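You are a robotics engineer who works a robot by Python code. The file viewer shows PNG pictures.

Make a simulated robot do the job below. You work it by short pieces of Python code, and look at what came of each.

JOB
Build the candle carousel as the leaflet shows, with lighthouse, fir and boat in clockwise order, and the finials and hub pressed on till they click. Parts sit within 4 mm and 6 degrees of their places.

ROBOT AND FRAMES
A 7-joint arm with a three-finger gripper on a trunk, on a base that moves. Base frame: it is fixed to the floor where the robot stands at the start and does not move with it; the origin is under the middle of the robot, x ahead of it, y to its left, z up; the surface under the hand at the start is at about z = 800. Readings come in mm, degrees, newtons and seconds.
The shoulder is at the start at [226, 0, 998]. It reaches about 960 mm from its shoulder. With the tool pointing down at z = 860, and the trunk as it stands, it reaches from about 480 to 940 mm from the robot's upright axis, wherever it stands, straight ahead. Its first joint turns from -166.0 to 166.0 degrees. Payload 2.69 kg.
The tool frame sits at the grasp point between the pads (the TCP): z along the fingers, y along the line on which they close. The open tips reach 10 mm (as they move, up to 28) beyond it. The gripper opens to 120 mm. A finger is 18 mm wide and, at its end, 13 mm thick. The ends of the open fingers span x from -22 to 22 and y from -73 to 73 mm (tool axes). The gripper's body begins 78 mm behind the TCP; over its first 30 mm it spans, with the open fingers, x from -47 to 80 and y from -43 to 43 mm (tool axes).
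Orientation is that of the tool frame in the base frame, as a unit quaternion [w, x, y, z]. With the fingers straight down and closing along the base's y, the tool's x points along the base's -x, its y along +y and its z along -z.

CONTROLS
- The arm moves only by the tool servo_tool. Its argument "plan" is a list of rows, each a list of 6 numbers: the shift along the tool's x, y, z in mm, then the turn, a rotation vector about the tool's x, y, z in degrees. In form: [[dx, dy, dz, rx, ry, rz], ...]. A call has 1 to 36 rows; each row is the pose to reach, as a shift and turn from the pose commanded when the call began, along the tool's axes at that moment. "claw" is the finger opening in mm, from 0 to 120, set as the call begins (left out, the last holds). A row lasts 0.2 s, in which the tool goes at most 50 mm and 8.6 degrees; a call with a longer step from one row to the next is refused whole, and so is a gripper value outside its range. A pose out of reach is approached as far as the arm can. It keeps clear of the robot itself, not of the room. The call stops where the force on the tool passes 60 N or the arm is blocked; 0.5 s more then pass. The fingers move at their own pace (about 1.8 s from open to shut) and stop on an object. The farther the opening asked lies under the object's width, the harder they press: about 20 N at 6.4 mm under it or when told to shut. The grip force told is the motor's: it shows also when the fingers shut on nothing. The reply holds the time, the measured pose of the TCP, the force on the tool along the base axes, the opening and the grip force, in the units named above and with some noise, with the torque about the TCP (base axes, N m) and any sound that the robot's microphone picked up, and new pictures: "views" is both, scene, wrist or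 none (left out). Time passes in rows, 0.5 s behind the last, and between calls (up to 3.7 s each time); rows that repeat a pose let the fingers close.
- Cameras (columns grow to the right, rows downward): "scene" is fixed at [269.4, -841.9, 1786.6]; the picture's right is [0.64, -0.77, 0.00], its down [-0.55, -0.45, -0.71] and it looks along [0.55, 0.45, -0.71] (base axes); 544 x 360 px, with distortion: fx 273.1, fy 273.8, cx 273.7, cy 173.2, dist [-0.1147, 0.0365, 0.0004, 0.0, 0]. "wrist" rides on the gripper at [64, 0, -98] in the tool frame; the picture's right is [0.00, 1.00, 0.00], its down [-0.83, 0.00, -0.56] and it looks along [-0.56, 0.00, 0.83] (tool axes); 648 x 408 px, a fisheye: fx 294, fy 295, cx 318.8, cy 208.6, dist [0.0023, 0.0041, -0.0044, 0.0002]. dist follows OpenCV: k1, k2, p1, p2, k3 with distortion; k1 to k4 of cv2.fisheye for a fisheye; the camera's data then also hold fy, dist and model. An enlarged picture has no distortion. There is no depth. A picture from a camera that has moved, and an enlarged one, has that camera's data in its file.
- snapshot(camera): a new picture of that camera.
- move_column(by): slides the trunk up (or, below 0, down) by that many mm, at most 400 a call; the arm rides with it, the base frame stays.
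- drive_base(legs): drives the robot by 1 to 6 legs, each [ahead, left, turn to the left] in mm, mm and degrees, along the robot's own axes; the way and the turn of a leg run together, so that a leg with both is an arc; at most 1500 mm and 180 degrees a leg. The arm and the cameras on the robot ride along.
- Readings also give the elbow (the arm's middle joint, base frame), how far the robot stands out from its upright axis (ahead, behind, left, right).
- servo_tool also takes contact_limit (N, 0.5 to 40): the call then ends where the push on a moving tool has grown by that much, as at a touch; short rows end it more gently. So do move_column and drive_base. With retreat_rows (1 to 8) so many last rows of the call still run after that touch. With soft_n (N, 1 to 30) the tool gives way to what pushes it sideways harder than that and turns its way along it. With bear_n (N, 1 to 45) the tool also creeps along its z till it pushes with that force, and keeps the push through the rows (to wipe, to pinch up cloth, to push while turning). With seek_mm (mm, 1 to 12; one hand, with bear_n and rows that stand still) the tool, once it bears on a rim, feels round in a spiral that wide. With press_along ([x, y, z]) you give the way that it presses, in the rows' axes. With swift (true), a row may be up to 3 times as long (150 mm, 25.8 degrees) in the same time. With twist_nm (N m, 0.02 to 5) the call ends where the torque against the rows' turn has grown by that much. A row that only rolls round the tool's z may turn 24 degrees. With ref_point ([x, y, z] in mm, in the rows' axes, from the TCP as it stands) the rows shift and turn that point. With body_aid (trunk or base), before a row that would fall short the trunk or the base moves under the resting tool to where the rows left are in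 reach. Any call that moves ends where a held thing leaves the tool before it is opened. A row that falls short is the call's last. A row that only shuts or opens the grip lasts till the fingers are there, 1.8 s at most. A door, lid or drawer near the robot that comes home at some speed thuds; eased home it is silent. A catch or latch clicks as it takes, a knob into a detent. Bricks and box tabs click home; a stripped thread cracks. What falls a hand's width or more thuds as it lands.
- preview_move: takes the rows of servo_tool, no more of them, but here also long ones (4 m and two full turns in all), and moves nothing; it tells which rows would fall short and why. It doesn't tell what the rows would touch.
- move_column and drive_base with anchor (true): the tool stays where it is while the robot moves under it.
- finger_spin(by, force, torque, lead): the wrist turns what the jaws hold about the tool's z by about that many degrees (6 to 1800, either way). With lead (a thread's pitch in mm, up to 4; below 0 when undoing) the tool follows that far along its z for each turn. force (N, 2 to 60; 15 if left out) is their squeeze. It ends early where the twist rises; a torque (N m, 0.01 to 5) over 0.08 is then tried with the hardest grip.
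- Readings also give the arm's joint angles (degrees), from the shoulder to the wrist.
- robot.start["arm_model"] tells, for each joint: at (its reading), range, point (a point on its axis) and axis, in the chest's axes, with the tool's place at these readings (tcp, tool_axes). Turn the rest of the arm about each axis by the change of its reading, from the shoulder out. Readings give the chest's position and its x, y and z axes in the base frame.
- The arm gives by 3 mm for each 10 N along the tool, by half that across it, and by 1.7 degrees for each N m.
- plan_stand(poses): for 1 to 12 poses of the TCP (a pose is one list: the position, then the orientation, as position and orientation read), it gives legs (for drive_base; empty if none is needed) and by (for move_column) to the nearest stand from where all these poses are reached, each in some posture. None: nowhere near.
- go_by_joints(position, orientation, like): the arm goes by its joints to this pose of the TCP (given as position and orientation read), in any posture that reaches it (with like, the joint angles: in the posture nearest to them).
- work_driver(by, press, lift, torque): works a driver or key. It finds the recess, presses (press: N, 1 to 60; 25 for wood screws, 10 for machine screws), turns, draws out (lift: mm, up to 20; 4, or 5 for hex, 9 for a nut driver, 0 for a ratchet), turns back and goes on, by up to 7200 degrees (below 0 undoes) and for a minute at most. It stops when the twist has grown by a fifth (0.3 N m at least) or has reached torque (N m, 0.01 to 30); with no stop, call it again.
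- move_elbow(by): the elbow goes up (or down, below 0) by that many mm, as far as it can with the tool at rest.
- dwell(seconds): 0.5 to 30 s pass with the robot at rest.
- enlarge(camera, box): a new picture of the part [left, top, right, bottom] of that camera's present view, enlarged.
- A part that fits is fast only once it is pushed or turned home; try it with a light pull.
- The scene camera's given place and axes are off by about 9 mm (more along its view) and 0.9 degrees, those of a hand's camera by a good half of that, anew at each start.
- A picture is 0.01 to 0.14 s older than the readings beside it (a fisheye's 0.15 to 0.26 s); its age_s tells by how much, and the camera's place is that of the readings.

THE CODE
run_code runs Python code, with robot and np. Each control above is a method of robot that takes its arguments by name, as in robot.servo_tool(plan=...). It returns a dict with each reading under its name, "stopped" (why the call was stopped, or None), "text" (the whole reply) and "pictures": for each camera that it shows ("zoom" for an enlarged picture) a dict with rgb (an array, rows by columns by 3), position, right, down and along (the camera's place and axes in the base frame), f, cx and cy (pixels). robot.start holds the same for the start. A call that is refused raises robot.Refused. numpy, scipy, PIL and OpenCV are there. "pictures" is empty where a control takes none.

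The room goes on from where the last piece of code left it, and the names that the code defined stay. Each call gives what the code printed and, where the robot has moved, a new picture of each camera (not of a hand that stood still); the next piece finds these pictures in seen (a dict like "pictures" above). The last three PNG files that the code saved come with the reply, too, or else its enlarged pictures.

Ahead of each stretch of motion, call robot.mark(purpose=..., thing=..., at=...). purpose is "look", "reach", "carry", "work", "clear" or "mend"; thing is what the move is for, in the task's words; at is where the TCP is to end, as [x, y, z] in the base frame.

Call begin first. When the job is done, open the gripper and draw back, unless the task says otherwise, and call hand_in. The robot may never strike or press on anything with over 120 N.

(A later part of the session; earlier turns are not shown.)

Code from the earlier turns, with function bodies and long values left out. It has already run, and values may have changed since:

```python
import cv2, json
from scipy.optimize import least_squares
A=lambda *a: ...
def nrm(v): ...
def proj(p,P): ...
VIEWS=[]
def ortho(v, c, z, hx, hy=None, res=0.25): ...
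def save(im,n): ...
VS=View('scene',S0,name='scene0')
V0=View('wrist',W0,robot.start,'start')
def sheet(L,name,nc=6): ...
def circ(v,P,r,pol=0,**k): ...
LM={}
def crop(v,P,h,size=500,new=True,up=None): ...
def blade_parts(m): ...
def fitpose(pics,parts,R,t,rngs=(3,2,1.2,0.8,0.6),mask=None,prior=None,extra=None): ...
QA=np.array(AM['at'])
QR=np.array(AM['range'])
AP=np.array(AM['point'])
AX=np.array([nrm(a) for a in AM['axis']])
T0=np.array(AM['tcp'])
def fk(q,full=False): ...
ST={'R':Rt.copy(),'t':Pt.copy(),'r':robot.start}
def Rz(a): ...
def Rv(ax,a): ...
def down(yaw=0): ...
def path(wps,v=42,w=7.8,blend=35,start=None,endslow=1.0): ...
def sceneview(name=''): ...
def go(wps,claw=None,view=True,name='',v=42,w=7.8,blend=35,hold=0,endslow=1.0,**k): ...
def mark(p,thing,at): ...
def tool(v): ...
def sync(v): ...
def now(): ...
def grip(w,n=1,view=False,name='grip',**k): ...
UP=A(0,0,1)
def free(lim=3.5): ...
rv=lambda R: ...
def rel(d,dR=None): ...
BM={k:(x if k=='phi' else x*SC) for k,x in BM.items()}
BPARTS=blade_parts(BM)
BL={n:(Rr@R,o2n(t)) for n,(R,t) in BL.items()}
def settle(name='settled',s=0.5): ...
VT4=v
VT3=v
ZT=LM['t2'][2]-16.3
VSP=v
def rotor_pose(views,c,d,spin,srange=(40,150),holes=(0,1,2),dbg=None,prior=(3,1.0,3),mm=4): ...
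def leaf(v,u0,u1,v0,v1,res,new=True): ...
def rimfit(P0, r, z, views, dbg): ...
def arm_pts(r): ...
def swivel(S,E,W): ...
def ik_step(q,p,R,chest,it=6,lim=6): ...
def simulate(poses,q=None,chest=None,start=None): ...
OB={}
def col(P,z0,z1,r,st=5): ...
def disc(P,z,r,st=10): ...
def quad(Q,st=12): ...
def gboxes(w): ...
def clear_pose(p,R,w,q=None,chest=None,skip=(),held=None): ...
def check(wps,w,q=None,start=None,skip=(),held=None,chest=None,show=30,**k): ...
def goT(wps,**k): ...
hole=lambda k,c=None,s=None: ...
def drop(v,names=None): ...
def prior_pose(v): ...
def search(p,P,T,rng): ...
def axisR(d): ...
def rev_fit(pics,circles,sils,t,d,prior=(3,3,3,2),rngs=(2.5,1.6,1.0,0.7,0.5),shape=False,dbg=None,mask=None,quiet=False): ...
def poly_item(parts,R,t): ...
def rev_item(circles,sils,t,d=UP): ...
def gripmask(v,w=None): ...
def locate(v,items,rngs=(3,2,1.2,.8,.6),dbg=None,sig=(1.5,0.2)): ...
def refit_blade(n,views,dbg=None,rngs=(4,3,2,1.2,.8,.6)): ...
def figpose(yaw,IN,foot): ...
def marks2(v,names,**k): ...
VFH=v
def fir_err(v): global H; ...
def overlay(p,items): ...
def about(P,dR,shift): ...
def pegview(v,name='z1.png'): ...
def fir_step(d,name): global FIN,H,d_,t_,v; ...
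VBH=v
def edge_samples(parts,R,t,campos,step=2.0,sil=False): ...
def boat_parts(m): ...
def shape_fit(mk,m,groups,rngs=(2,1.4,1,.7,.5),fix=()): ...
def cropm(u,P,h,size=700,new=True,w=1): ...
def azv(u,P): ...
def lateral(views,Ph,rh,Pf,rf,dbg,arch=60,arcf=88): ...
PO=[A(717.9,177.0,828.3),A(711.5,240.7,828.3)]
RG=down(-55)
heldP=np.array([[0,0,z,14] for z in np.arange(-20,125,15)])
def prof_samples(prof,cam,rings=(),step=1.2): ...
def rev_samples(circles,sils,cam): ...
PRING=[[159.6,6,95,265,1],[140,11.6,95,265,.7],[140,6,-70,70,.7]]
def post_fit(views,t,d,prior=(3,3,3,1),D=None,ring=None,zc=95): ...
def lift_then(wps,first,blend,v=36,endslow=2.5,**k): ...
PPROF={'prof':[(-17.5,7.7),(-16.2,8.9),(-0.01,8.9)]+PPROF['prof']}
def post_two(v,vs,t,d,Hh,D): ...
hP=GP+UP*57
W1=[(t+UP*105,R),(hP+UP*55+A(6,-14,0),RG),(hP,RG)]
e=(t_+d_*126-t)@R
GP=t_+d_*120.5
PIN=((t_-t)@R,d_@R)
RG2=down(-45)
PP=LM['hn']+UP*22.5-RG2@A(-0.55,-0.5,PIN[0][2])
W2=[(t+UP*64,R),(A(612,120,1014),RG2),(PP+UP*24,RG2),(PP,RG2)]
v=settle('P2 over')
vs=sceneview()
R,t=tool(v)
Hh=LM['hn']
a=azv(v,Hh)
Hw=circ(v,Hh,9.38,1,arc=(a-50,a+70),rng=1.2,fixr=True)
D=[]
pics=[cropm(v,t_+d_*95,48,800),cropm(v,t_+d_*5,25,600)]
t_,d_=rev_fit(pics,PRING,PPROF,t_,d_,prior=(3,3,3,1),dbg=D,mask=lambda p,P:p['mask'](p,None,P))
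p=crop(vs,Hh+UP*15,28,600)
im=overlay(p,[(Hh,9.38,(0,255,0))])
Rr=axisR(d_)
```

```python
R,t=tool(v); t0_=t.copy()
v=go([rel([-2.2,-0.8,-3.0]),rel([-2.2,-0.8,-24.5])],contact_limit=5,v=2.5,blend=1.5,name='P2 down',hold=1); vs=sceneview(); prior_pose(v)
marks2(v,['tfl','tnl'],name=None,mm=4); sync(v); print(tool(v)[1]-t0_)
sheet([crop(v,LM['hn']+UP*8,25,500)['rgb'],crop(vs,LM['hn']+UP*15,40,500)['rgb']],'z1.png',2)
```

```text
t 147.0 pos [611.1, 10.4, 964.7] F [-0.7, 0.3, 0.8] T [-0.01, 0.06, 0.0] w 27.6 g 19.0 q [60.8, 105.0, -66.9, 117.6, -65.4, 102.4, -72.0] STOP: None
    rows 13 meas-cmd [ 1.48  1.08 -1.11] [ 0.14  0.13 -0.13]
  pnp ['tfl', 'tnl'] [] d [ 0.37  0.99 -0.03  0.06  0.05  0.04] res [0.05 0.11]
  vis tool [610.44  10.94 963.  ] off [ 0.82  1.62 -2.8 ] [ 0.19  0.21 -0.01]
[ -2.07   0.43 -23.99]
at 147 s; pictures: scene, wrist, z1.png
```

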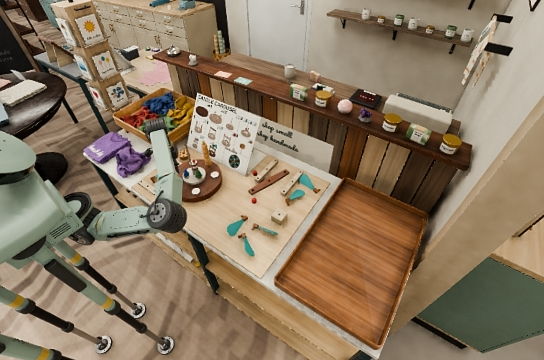

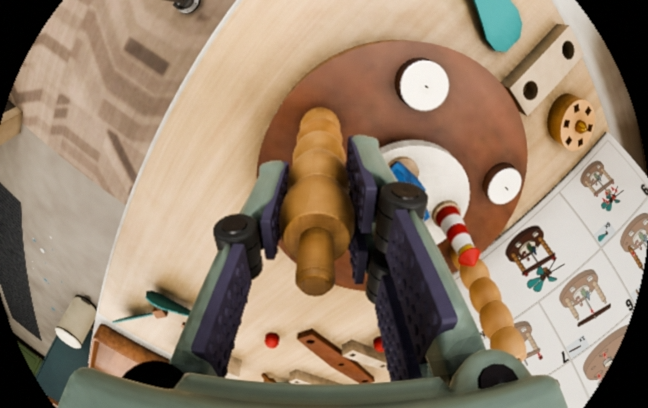

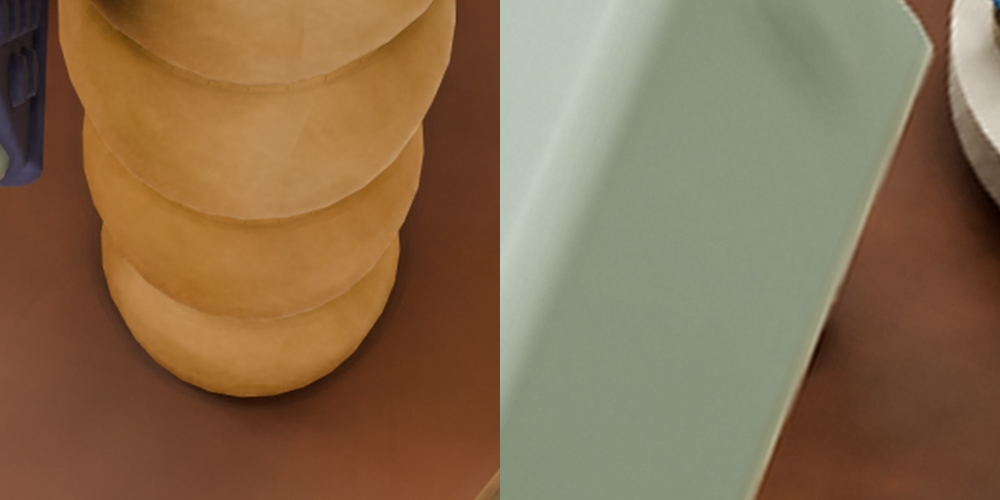

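```python
OB['post2']=np.r_[col(LM['hn'],850,972,14.2),col(LM['hn'],984,999,6)]
D=[]
for n in BL: BL[n]=(BL[n][0],BL[n][1]+(A(-0.8,0.2,0.9) if n!='B1' else 0))
# refine blade shape on the close views, one pose per view
G=[[[cropm(u,BL[n][1]+BL[n][0]@A(48,0,3),72,900,new=False)],*BL[n]] for n,u in (('A2',VT4),('B1',VBH),('B1',VFH),('B2',VSP),('B3',VSP))]
G+=[[[cropm(u,BL[n][1]+BL[n][0]@A(48,0,3),72,900,new=False) for u in (VS,V0)],*BL[n]] for n in ('A1','A2','A3')]
for g in G: g[1],g[2],_=fitpose(g[0],BPARTS,g[1],g[2],rngs=(3,2,1.2),prior=(2,1))
BM=shape_fit(blade_parts,BM,G,rngs=(1.2,.8,.6),fix=('r0',)); BPARTS=blade_parts(BM)
for n,g in zip(('A1','A2','A3'),G[5:]): BL[n]=(g[1],g[2]); print(n,g[2],[round(float((V@g[1].T+g[2])[:,2].min()),1) for V,_,_ in BPARTS])
refit_blade('B2',[VS,VSP,VT3]); refit_blade('B3',[VS,VSP,VT3]); refit_blade('B1',[V0,VFH,VBH])
```

```text
rms 0.082 {'x0': -5.56, 'x1': 15.66, 'b': 5.65, 'c': 15.39, 'pw': 3.71, 'pl': 15.85, 'zc': 8.69, 'phi': 30.0, 'th': 1.07, 'r0': 17.28, 'w0': 5.95, 'r1': 85.14, 'w1': 25.85, 'r2': 99.81, 'w2': 22.84, 'r3': 108.6, 'w3': 12.17}
A1 [ 708.75 -312.12  815.48] [809.1, 808.9, 808.9]
A2 [ 698.51 -377.84  815.54] [809.2, 808.9, 808.7]
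A3 [ 636.01 -368.53  815.63] [809.3, 809.1, 808.9]
B2 [ 887.49 -410.89  823.61] rms 0.084 low [817.5, 808.4, 808.7] Xaz -6.8 z row [-0.17 -0.61  0.77]
B3 [1037.58 -474.63  815.32] rms 0.083 low [809.0, 808.6, 809.1] Xaz 78.5 z row [ 0.15 -0.98  0.16]
B1 [570.31 186.73 824.12] rms 0.097 low [817.9, 809.0, 808.8] Xaz -0.5 z row [-0.18 -0.61  0.77]
at 147 s; pictures: none, as the robot has not moved
```

```python
import inspect
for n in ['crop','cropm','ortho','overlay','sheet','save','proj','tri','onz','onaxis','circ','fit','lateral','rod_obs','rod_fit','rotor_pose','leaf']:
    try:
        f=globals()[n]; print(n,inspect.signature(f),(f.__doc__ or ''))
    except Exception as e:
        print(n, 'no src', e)
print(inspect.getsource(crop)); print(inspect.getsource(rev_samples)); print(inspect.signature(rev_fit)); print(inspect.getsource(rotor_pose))
print([ (i,v.name,v.cam) for i,v in enumerate(VIEWS)])
vs=sceneview('ctx')
p=crop(vs,A(780,-100,850),420,1100)
save(p['rgb'],'z1.png')
import os; print([f for f in os.listdir('.') if f.endswith('.png')])
```

```text
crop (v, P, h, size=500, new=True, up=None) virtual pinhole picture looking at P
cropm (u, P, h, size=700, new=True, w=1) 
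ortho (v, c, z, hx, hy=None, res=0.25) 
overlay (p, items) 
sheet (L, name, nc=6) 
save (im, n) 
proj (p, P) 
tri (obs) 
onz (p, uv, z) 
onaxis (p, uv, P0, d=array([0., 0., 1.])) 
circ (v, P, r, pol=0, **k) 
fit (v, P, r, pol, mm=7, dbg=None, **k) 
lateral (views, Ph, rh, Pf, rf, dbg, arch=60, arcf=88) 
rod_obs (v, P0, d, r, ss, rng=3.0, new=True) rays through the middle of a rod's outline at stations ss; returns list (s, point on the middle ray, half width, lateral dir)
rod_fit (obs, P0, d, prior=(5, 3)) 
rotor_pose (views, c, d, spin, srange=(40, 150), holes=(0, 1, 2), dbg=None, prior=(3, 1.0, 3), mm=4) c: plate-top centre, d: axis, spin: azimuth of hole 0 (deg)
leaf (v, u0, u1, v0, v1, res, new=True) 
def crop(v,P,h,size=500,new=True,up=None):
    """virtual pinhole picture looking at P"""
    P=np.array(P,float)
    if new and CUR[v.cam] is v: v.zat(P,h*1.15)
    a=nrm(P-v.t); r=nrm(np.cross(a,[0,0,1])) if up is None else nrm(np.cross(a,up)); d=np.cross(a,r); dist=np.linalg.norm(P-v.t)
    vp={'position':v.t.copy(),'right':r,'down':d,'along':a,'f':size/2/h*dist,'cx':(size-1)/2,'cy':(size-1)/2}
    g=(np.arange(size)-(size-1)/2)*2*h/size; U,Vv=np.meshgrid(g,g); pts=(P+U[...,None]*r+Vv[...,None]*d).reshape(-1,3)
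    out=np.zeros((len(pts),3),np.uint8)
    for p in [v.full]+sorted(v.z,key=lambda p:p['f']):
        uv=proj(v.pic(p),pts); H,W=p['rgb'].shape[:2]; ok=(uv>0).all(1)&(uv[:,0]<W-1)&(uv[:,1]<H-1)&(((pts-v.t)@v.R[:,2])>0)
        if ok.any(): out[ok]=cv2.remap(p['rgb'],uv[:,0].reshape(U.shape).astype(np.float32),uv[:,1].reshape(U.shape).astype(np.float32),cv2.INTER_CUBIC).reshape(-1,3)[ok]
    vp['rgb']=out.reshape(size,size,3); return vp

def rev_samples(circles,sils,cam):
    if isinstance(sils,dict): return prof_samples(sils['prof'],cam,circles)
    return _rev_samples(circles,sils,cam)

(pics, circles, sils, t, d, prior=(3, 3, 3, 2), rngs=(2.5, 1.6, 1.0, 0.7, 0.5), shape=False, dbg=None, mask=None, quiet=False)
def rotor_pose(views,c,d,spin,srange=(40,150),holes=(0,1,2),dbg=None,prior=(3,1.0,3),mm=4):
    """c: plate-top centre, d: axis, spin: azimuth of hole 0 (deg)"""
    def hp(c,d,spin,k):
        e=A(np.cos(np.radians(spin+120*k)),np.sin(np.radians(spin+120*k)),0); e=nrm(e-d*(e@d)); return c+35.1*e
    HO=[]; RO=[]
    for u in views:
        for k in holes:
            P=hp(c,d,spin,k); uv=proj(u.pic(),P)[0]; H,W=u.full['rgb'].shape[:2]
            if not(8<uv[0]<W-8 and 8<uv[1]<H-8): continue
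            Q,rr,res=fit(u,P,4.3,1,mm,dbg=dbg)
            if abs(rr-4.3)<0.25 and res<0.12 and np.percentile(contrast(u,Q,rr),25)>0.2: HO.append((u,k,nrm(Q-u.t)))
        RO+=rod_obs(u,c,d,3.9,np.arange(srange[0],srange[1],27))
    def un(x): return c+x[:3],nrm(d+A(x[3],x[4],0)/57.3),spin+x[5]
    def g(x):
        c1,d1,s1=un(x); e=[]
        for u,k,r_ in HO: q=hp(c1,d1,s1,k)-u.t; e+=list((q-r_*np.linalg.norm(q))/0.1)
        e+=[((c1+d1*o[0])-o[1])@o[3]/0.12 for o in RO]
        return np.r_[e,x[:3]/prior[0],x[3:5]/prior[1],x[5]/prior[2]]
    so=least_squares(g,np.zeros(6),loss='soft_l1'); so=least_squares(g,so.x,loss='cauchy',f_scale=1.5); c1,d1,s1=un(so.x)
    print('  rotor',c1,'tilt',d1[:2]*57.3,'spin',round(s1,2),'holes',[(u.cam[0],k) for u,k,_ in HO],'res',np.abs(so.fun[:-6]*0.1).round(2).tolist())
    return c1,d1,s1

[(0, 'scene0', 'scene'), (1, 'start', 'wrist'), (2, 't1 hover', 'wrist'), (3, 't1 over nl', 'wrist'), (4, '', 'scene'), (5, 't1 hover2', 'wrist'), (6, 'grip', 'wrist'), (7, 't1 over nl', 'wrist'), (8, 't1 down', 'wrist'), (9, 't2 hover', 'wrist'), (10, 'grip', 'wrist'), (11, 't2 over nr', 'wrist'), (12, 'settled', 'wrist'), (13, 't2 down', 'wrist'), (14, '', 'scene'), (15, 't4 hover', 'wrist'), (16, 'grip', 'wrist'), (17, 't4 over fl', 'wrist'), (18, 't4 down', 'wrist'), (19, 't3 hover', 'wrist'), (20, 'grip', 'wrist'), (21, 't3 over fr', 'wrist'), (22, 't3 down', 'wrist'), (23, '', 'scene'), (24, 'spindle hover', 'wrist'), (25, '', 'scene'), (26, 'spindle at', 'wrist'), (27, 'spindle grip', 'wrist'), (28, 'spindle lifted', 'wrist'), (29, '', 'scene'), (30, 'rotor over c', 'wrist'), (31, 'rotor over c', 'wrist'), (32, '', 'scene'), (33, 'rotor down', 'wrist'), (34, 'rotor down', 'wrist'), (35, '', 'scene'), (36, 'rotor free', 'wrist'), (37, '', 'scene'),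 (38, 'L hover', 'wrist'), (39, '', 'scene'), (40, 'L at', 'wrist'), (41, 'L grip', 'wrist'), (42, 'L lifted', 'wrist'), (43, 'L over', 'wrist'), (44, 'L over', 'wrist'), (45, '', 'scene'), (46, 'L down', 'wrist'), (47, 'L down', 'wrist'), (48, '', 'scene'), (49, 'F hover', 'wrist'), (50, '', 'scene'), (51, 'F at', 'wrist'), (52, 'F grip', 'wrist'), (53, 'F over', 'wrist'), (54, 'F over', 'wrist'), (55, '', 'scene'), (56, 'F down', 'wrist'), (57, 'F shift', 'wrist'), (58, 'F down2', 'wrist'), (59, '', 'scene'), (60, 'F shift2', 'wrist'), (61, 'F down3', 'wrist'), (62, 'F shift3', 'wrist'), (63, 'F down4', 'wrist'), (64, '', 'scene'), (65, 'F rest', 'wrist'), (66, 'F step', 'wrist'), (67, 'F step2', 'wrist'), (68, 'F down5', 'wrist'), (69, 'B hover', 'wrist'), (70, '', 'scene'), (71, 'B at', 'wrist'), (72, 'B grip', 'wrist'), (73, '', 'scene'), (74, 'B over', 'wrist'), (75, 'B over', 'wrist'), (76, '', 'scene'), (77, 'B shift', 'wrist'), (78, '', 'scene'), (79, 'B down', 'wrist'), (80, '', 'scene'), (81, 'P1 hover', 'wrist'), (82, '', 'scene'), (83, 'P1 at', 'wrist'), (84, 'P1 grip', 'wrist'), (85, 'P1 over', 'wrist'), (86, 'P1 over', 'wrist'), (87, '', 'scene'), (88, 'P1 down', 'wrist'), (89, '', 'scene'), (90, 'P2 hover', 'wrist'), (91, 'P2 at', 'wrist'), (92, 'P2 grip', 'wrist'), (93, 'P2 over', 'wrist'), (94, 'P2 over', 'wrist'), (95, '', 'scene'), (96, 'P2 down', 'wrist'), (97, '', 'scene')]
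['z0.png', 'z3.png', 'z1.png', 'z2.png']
at 147 s; pictures: z1.png
```

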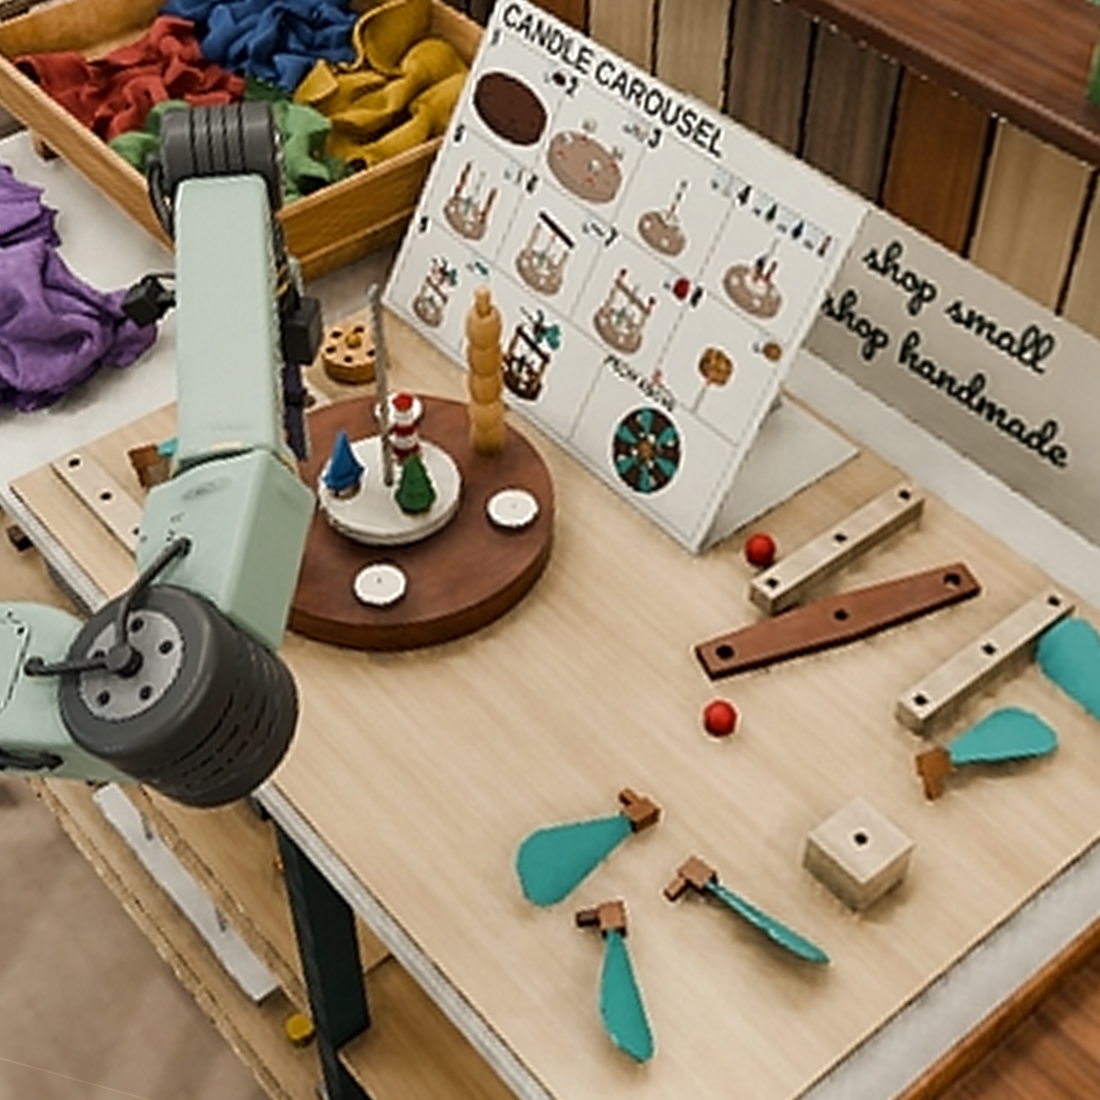

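```python
ims=[]
for (u0,u1,v0,v1) in [(90,210,80,190),(195,315,80,190),(295,415,80,190),(0,120,0,100),(100,240,0,100),(260,400,0,100)]:
    im=leaf(vs,u0,u1,v0,v1,0.25); ims.append(cv2.resize(im,(520,int(520*im.shape[0]/im.shape[1]))))
H=max(i.shape[0] for i in ims); ims=[np.pad(i,((0,H-i.shape[0]),(0,0),(0,0))) for i in ims]
save(np.vstack([np.hstack(ims[:3]),np.hstack(ims[3:])]),'z1.png')
# the wrist views that looked at the leaflet
for i in (85,86,88,93,94,96):
    v=VIEWS[i]; print(i,v.name,v.t.round(),len(v.z))
save(np.vstack([VIEWS[94].full['rgb'],VIEWS[86].full['rgb']]),'z2.png')
```

```text
85 P1 over [ 771.   82. 1080.] 0
86 P1 over [ 771.   83. 1082.] 10
88 P1 down [ 770.   83. 1057.] 6
93 P2 over [ 566.   58. 1084.] 0
94 P2 over [ 567.   57. 1085.] 10
96 P2 down [ 565.   57. 1061.] 5
at 147 s; pictures: z1.png, z2.png
```

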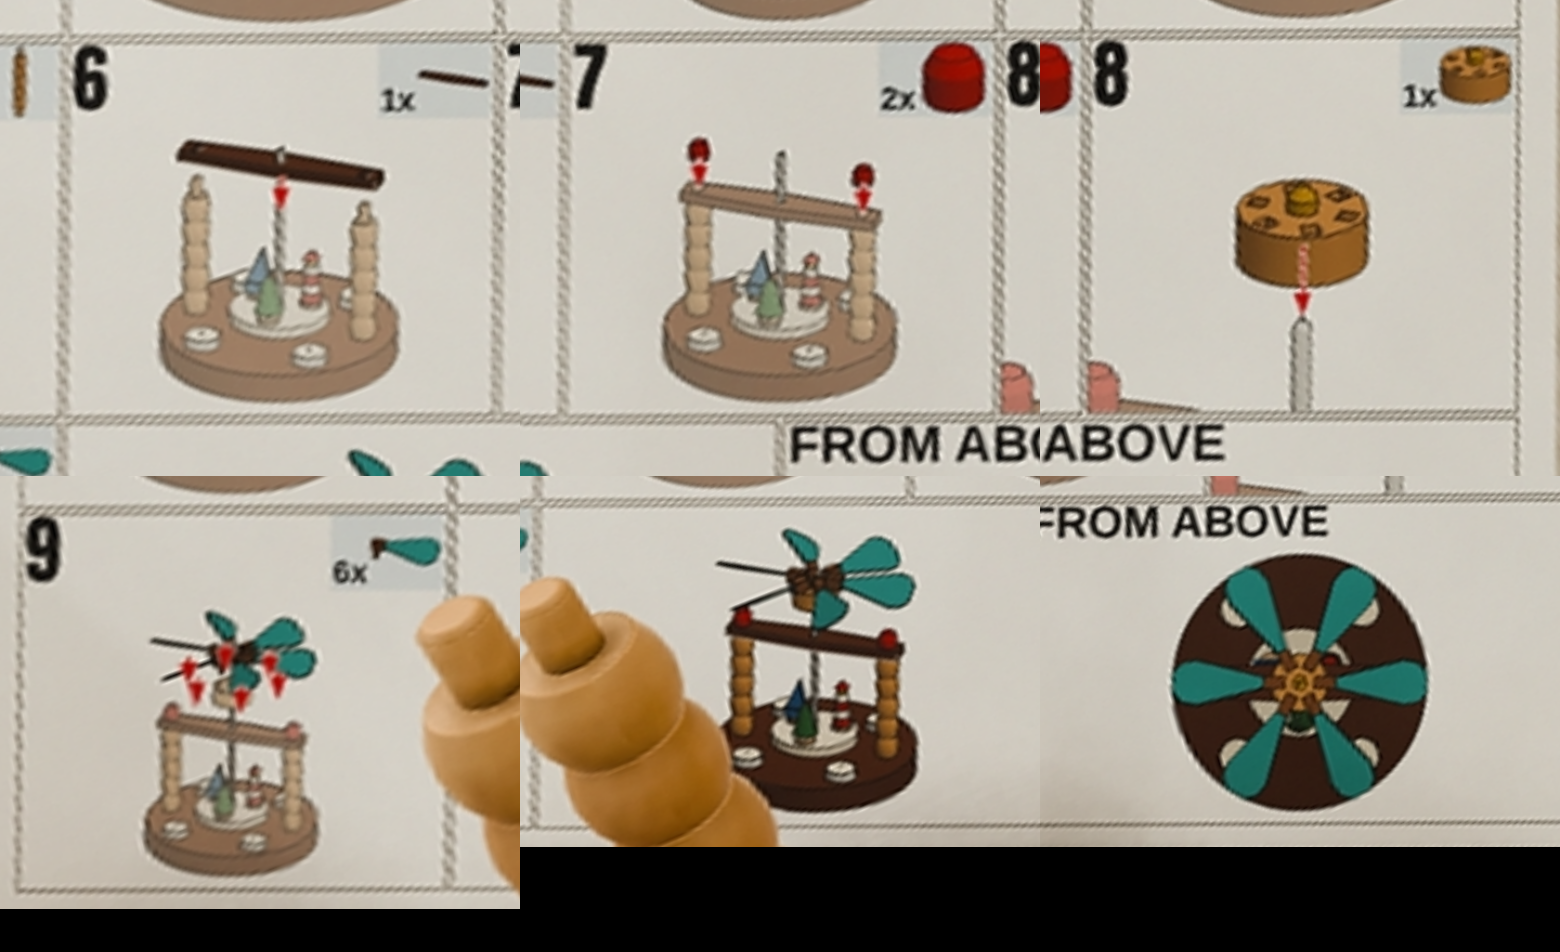

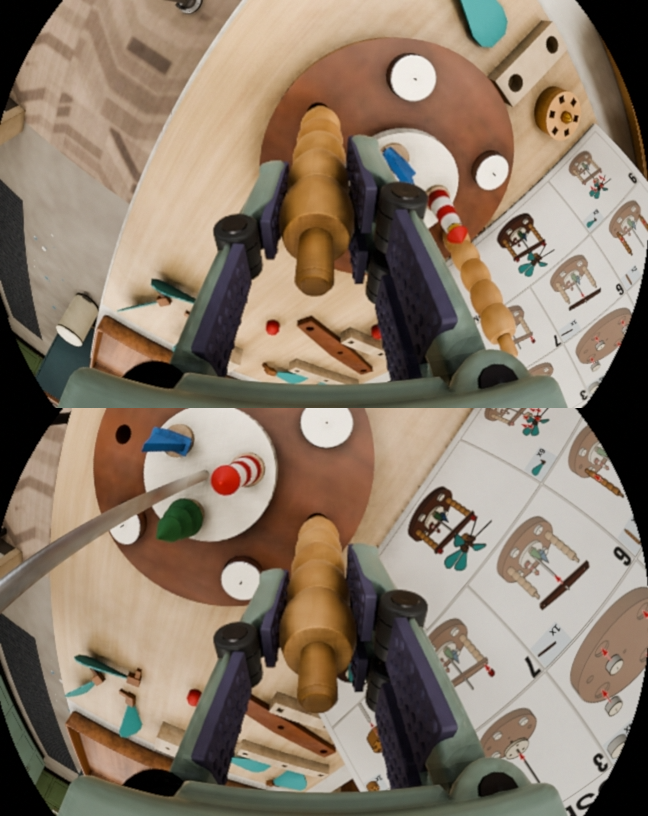

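```python
print(AP.round(),AX.round(2),QA,QR,T0,sep='\n')
print({k:LM[k].round(1) for k in LM if k[0] in 'kx'})
im=ortho(vs,A(930,-250,0),820.6,150,110,0.25)
save(im if isinstance(im,np.ndarray) else im['rgb'],'z1.png')
print(list(OB.keys()))
print({k:(BL[k][1].round(1)) for k in BL})
```

```text
[[ 100.    0.  100.]
 [ 100.    0.    0.]
 [ 140.  -86.   52.]
 [ 255. -267.  189.]
 [ 330. -191.  246.]
 [ 448.   10.  319.]
 [ 448.   10.  249.]]
[[ 0.    0.   -1.  ]
 [-0.91 -0.42  0.  ]
 [ 0.37 -0.8   0.48]
 [-0.67  0.13  0.73]
 [ 0.48  0.82  0.3 ]
 [-0.86  0.5  -0.  ]
 [ 0.    0.   -1.  ]]
[  65.31  118.52  -56.08  109.68  -49.87  107.49 -120.33]
[[-164.  164.]
 [ -66.  124.]
 [-147.  147.]
 [   2.  147.]
 [-164.  164.]
 [-115.  115.]
 [-172.  172.]]
[448.   10.3  83.8]
{'k1': array([ 910.2, -211.7,  830.3]), 'k2': array([ 984.9, -204.7,  830.3]), 'k5': array([ 998.7, -354.1,  830.3]), 'x1': array([ 842.6, -239.3,  820.6]), 'x2': array([ 938.2, -260.4,  820.5]), 'k3': array([1059.3, -197.9,  830.3]), 'k4': array([ 924.1, -361. ,  830.3]), 'k6': array([1073.2, -347.1,  830.3]), 'x3': array([1033.5, -281.8,  820.6])}
['spindle', 'plate', 'base', 'leaflet', 'tnr', 'tnl', 'tfr', 'tfl', 'post1', 'L', 'F', 'B', 'cloth', 'crate', 'post2']
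{'A1': array([ 708.8, -312.1,  815.5]), 'A2': array([ 698.5, -377.8,  815.5]), 'A3': array([ 636. , -368.5,  815.6]), 'B1': array([570.3, 186.7, 824.1]), 'B3': array([1037.6, -474.6,  815.3]), 'B2': array([ 887.5, -410.9,  823.6])}
at 147 s; pictures: z1.png
```

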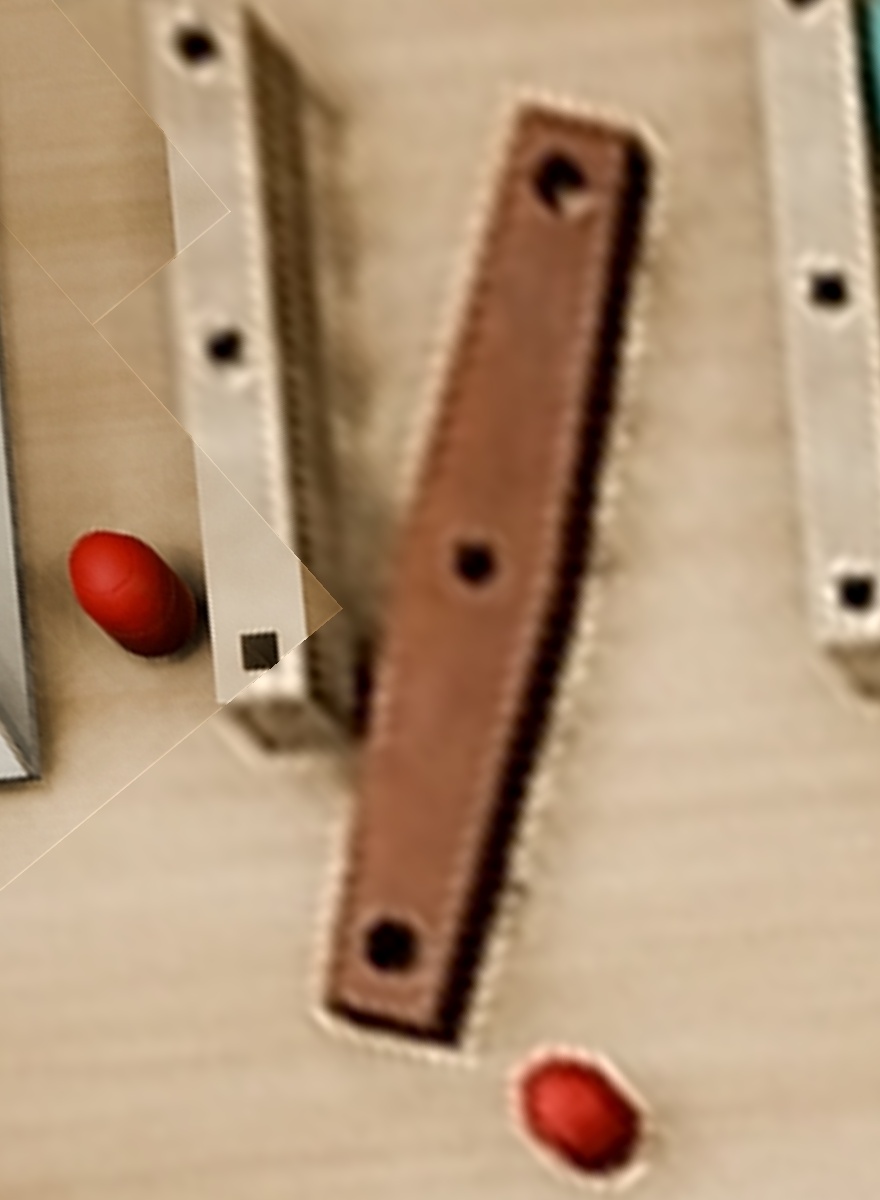

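```python
def tipped(n):
    """pose B predicted for a blade lying in pose A"""
    R,t=BL[n]; V=np.concatenate([p[0] for p in BPARTS]); upB=nrm(BL['B1'][0][2]+BL['B2'][0][2])
    zA=V@R[2]; zB=V@upB; s=(zA-zA.min())+(zB-zB.min()); i=s.argmin(); far=np.linalg.norm(V-V[i],axis=1)>50; j=np.where(far)[0][s[far].argmin()]
    ax=nrm(np.cross(upB,R[2])); a=np.degrees(np.arccos(upB@R[2])); R2=R@Rv(ax,a)
    if abs(R2[2]@upB-1)>1e-3: R2=R@Rv(ax,-a)
    P=V[i]; t2=t+R@P-R2@P; t2[2]+=ZT-(V@R2.T+t2)[:,2].min(); return R2,t2,V[i],V[j],a
PB={}
for n in BL:
    if BL[n][0][2,2]>0.5: PB[n]=BL[n]
    else:
        R2,t2,a,b,an=tipped(n); PB[n]=(R2,t2); print(n,t2.round(1),R2[2].round(2),a.round(1),b.round(1),round(an,1))
GB=np.diag([1.,-1,-1]); gB=A(7.5,0,7.3+27.7)
def gpose(Rb,tb): return tb+Rb@gB,Rb@GB
HUBZ=1070
def slotpose(az,dz=0): Rb=Rz(az); return gpose(Rb,A(709.5,19.1,HUBZ+dz)+Rb@A(20.3,0,0))
for n in PB: p,R=gpose(*PB[n]); print(n,p.round(),'tool z',R[:,2].round(2),'tool x',R[:,0].round(2))
def segd(a,b,c,d):
    u=np.linspace(0,1,40)[:,None]; P=a+u*(b-a); w=np.clip((P-c)@(d-c)/((d-c)@(d-c)),0,1)[:,None]; return np.linalg.norm(P-c-w*(d-c),axis=1).min()
def occl(q,chest,P):
    _,_,Pj,Ax=fk(q,True); Pj=Pj+chest
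    return min(segd(Pj[3],Pj[5],P,VS.t)-48,segd(Pj[3]-Ax[3]*25,Pj[3]+Ax[3]*25,P,VS.t)-60,segd(Pj[1],Pj[3],P,VS.t)-55)
def seq(keys,chest,q,verbose=False):
    R,t=fk(q); st=(R,t+chest); out={}
    for nm,wps in keys:
        ps=path(wps,start=st,v=80,w=14); s=simulate(ps,q,chest); q=s[-1][0]; st=(ps[-1][1],ps[-1][0]); Q=np.array([x for x,_ in s])
        out[nm]=(round(s[-1][1]),round(occl(q,chest,st[1]-A(0,0,30))),q.round())
    return out
Y=lambda p,y:(A(*p),down(y))
keys=[('xb',[Y((700,-100,1080),-100),Y((938,-260,950),-192.6),Y((938,-260,838),-192.6)]),
('xb put',[Y((900,-220,1120),-185),Y((709.5,19,1120),-175),Y((709.5,19,1085),-175)]),
('xb down',[Y((709.5,19,1012),-175)]),
('f1',[Y((709.5,19,1110),-175),Y((918,-178,1000),-90),Y((918,-178,840),-90)]),
('f1 put',[Y((850,-150,1060),-90),Y((807,27,1060),-90),Y((807,27,1025),-90)]),
('f2',[Y((807,-50,1060),-90),Y((800,-285,840),-90)]),
('f2 put',[Y((650,-100,1060),-90),Y((612,10,1025),-90)]),
('hub',[Y((612,10,1130),-90),Y((760,200,1100),-90),Y((785,207,840),-90)]),
('hub put',[Y((760,200,1120),-90),Y((709.5,19,1120),-90),Y((709.5,19,1080),-90)])]
q0=np.array(ST['r']['joint angles']); ch0=np.array(ST['r']['chest position'])
for dx,dy in [(60,0),(100,0),(100,-80),(140,0),(140,-150),(100,-200),(140,-250),(140,-330),(170,-300)]:
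    o=seq(keys,ch0+A(dx,dy,0),q0); print(dx,dy,{k:x[:2] if 'put' in k or 'down' in k else x[0] for k,x in o.items()})
```

```text
A1 [ 704.9 -304.1  824.2] [-0.18 -0.61  0.77] [  3.7   3.7 -15.9] [85.1 22.9 20.7] 46.6
A2 [ 691.1 -382.6  824.2] [-0.18 -0.61  0.77] [  3.7   3.7 -15.9] [85.1 22.9 20.7] 46.3
A3 [ 627.2 -367.3  824.2] [-0.18 -0.61  0.77] [  3.7   3.7 -15.9] [85.1 22.9 20.7] 46.6
B3 [1046.3 -472.9  824.2] [-0.18 -0.61  0.77] [  3.7   3.7 -15.9] [85.1 22.9 20.7] 46.3
A1 [ 694. -327.  850.] tool z [ 0.1   0.63 -0.77] tool x [-0.98 -0.06 -0.18]
A2 [ 715. -391.  850.] tool z [-0.63  0.02 -0.77] tool x [ 0.18 -0.97 -0.18]
A3 [ 640. -389.  850.] tool z [-0.47  0.43 -0.77] tool x [-0.5  -0.85 -0.18]
B1 [583. 208. 850.] tool z [-0.14 -0.62 -0.77] tool x [ 0.98 -0.01 -0.18]
B3 [1027. -457.  850.] tool z [ 0.58 -0.25 -0.77] tool x [ 0.19  0.97 -0.18]
B2 [ 902. -391.  849.] tool z [-0.21 -0.6  -0.77] tool x [ 0.98 -0.12 -0.17]
60 0 {'xb': 0, 'xb put': (228, 26), 'xb down': (238, 29), 'f1': 81, 'f1 put': (138, 82), 'f2': 200, 'f2 put': (994, 254), 'hub': 413, 'hub put': (214, 89)}
100 0 {'xb': 0, 'xb put': (0, 5), 'xb down': (0, -2), 'f1': 0, 'f1 put': (0, -7), 'f2': 0, 'f2 put': (0, -29), 'hub': 0, 'hub put': (0, -18)}
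100 -80 {'xb': 0, 'xb put': (0, -40), 'xb down': (0, -45), 'f1': 0, 'f1 put': (0, -38), 'f2': 0, 'f2 put': (0, -16), 'hub': 0, 'hub put': (0, -40)}
140 0 {'xb': 0, 'xb put': (0, -9), 'xb down': (0, -15), 'f1': 0, 'f1 put': (0, -24), 'f2': 0, 'f2 put': (0, -35), 'hub': 0, 'hub put': (0, -40)}
140 -150 {'xb': 0, 'xb put': (0, -2), 'xb down': (0, 11), 'f1': 0, 'f1 put': (0, -14), 'f2': 0, 'f2 put': (0, 36), 'hub': 0, 'hub put': (0, 8)}
100 -200 {'xb': 0, 'xb put': (0, -10), 'xb down': (0, 4), 'f1': 0, 'f1 put': (0, -28), 'f2': 0, 'f2 put': (0, 37), 'hub': 0, 'hub put': (0, -4)}
140 -250 {'xb': 0, 'xb put': (0, 25), 'xb down': (0, 39), 'f1': 0, 'f1 put': (0, 4), 'f2': 0, 'f2 put': (0, 67), 'hub': 0, 'hub put': (0, 29)}
140 -330 {'xb': 0, 'xb put': (0, 31), 'xb down': (0, 46), 'f1': 0, 'f1 put': (0, 5), 'f2': 0, 'f2 put': (0, 74), 'hub': 0, 'hub put': (0, 33)}
170 -300 {'xb': 0, 'xb put': (0, 48), 'xb down': (0, 61), 'f1': 0, 'f1 put': (0, 25), 'f2': 0, 'f2 put': (0, 86), 'hub': 0, 'hub put': (0, 50)}
at 147 s; pictures: none, as the robot has not moved
```

```python
def ikbest(p,R,chest,q0,n=4):
    """posture on the present branch with the most room to the joint limits"""
    best=None; rs=np.random.RandomState(0)
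    for k in range(n):
        qi=np.array(q0,float)+(rs.randn(7)*A(20,10,20,15,40,10,80) if k else 0)
        def g(q):
            Rq,tq=fk(q); m=np.minimum(q-QR[:,0],QR[:,1]-q)
            return np.r_[(p-chest-tq)*2,5*rv(R@Rq.T),3*np.exp(-m/10)*A(1,.6,1,1,1,1,1)]
        so=least_squares(g,np.clip(qi,QR[:,0]+1,QR[:,1]-1),bounds=(QR[:,0],QR[:,1]),max_nfev=40)
        if so.x[2]>0 or so.x[4]>60: continue
        if best is None or so.cost<best.cost: best=so
    if best is None: return None,999
    return best.x,np.linalg.norm(best.fun[:3])/2+np.linalg.norm(best.fun[3:6])/5*2
for dx,dy in [(100,0),(120,30),(140,-40)]:
    ch=ch0+A(dx,dy,30); print('stand',dx,dy)
    for n in PB:
        p,R=gpose(*PB[n]); q,e=ikbest(p,R,ch,q0); print('  ',n,round(e,1),None if q is None else q.round())
    for az in (5,65,125,185,245,305):
        p,R=slotpose(az,22); q,e=ikbest(p,R,ch,q0,2); print('  slot',az,round(e,1),q.round(),round(occl(q,ch,A(709.5,19,1070))))
```

```text
stand 100 0
   A1 37.5 [  89.   62.  -56.   89.  -81.  115. -172.]
   A2 0.0 [  56.  111. -134.   56.  -55.  108.   60.]
   A3 0.0 [  73.  112. -131.   64.  -38.  106.   91.]
   B1 0.0 [   2.  115. -108.  112.  -55.  101.   98.]
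   B3 0.0 [  57.   82.  -70.   46. -117.   59.  -94.]
   B2 0.0 [  45.  103. -118.   54.  -98.   93.    9.]
  slot 5 0.0 [ 57. 121. -64.  97. -54. 108.  49.] -7
  slot 65 0.0 [ 55. 121. -62. 100. -53. 108.  -6.] -4
  slot 125 0.0 [ 59. 121. -59. 104. -50. 107. -64.] 6
  slot 185 0.0 [  64.  121.  -57.  107.  -49.  107. -127.] 14
  slot 245 0.0 [ 68. 124. -61. 104. -48. 105. 166.] 19
  slot 305 0.0 [ 62. 121. -62.  99. -53. 108. 107.] -3
stand 120 30
   A1 49.1 [  93.   64.  -57.   88.  -80.  115. -172.]
   A2 0.0 [  59.  110. -134.   55.  -58.  108.   56.]
   A3 0.0 [  74.  111. -133.   60.  -39.  107.   86.]
   B1 0.0 [   6.  114. -105.  120.  -56.  101.  101.]
   B3 0.0 [  60.   84.  -74.   45. -111.   57.  -98.]
   B2 0.0 [  50.  103. -116.   57. -100.   92.    8.]
  slot 5 0.0 [ 64. 121. -61. 101. -52. 108.  47.] 2
  slot 65 0.0 [ 62. 121. -59. 104. -51. 108.  -9.] 6
  slot 125 0.0 [ 66. 121. -56. 108. -48. 107. -67.] 18
  slot 185 0.0 [  71.  121.  -55.  110.  -47.  107. -130.] 27
  slot 245 0.0 [ 74. 123. -58. 107. -48. 106. 164.] 28
  slot 305 0.0 [ 69. 121. -60. 103. -51. 108. 104.] 8
stand 140 -40
   A1 20.7 [  96.   60.  -59.  100.  -76.  115. -172.]
   A2 0.0 [  64.  116. -128.   76.  -55.  104.   70.]
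   A3 0.0 [  84.  114. -121.   82.  -42.  102.   99.]
   B1 0.0 [  -6.  114. -108.  111.  -52.  101.  104.]
   B3 0.0 [  68.   83.  -80.   69. -116.   61.  -80.]
   B2 0.0 [  52.  108. -116.   73.  -96.   94.   20.]
  slot 5 0.0 [ 55. 121. -60. 103. -51. 108.  59.] -43
  slot 65 0.0 [ 52. 121. -58. 105. -50. 107.   3.] -44
  slot 125 0.0 [ 55. 121. -55. 109. -47. 107. -54.] -42
  slot 185 0.0 [  61.  121.  -53.  112.  -46.  107. -116.] -31
  slot 245 5.6 [  56.  112.  -49.  111.  -52.  115. -172.] -36
  slot 305 0.0 [ 60. 121. -58. 106. -49. 107. 116.] -45
at 147 s; pictures: none, as the robot has not moved
```

```python
DRV=A(120,35,0)
R_,t_=now()
XY=-192.6
wps=[(A(t_[0],t_[1],1062),R_),(A(690,-150,1030),down(-115)),(A(938.2,-260.4,900)-DRV,down(XY))]
q1,st1=check(wps,46,skip=('post2',),blend=[22,60],show=60)
q1,st1=check(wps,46,blend=[22,60],show=60)
ps=path(wps,start=now(),blend=[22,60]); print(np.array([p for p,_ in ps])[:8].round(1))
```

```text
rows 23 err 0.2 q [ 53. 107. -98.  53. -72.  94.  12.] margin [95.  9. 49. 31. 92.  5. 97.] maxstep 5.0 elbow [ 460. -258. 1100.]
    {'body': (33, 'spindle', 0), 'finger': (35, 'B', 0), 'knuckle': (44, 'spindle', 5), 'link': (48, 'spindle', 0), 'box': (48, 'spindle', 0)}
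 rows 23 err 0.2 q [ 53. 107. -98.  53. -72.  94.  12.] margin [95.  9. 49. 31. 92.  5. 97.] maxstep 5.0 elbow [ 460. -258. 1100.]
    {'link': (7, 'post2', 0), 'finger': (8, 'post2', 1), 'knuckle': (14, 'post2', 0), 'body': (33, 'spindle', 0), 'box': (48, 'spindle', 0), 'camera': (59, 'post2', 0)}
[[ 610.4   10.9  977.5]
 [ 610.4   10.9 1015.3]
 [ 612.8    6.1 1055.5]
 [ 619.3   -6.9 1058.4]
 [ 628.1  -24.8 1054.9]
 [ 636.9  -42.6 1051.4]
 [ 645.7  -60.5 1047.8]
 [ 654.6  -78.3 1044.3]]
at 147 s; pictures: none, as the robot has not moved
```

```python
mark('clear','post',A(t_[0],t_[1],1062))
grip(46)
mark('reach','crossbar',A(938.2,-260.4,900)-DRV)
v=goT(wps,blend=[22,60],claw=46,name='before drive'); free()
vs=sceneview('posts')
save(crop(vs,A(730,-60,900),260,900)['rgb'],'z1.png')
```

```text
t 147.8 pos [611.1, 10.3, 964.6] F [-0.24, 0.05, -0.37] T [-0.03, -0.02, 0.01] w 45.6 g 0.0 q [60.8, 104.9, -66.9, 117.6, -65.4, 102.4, -72.0] STOP: None
    rows 1 meas-cmd [ 1.48  0.98 -1.21] [ 0.14  0.13 -0.13]
t 152.9 pos [817.7, -295.7, 900.8] F [0.3, 0.6, 0.1] T [-0.05, 0.0, -0.03] w 45.6 g 0.1 q [53.4, 106.5, -97.2, 53.2, -72.6, 94.4, 11.8] STOP: None
    rows 23 meas-cmd [ 0.32  1.32 -2.  ] [0.19 0.21 0.18]
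at 153 s; pictures: scene, wrist, z1.png
```

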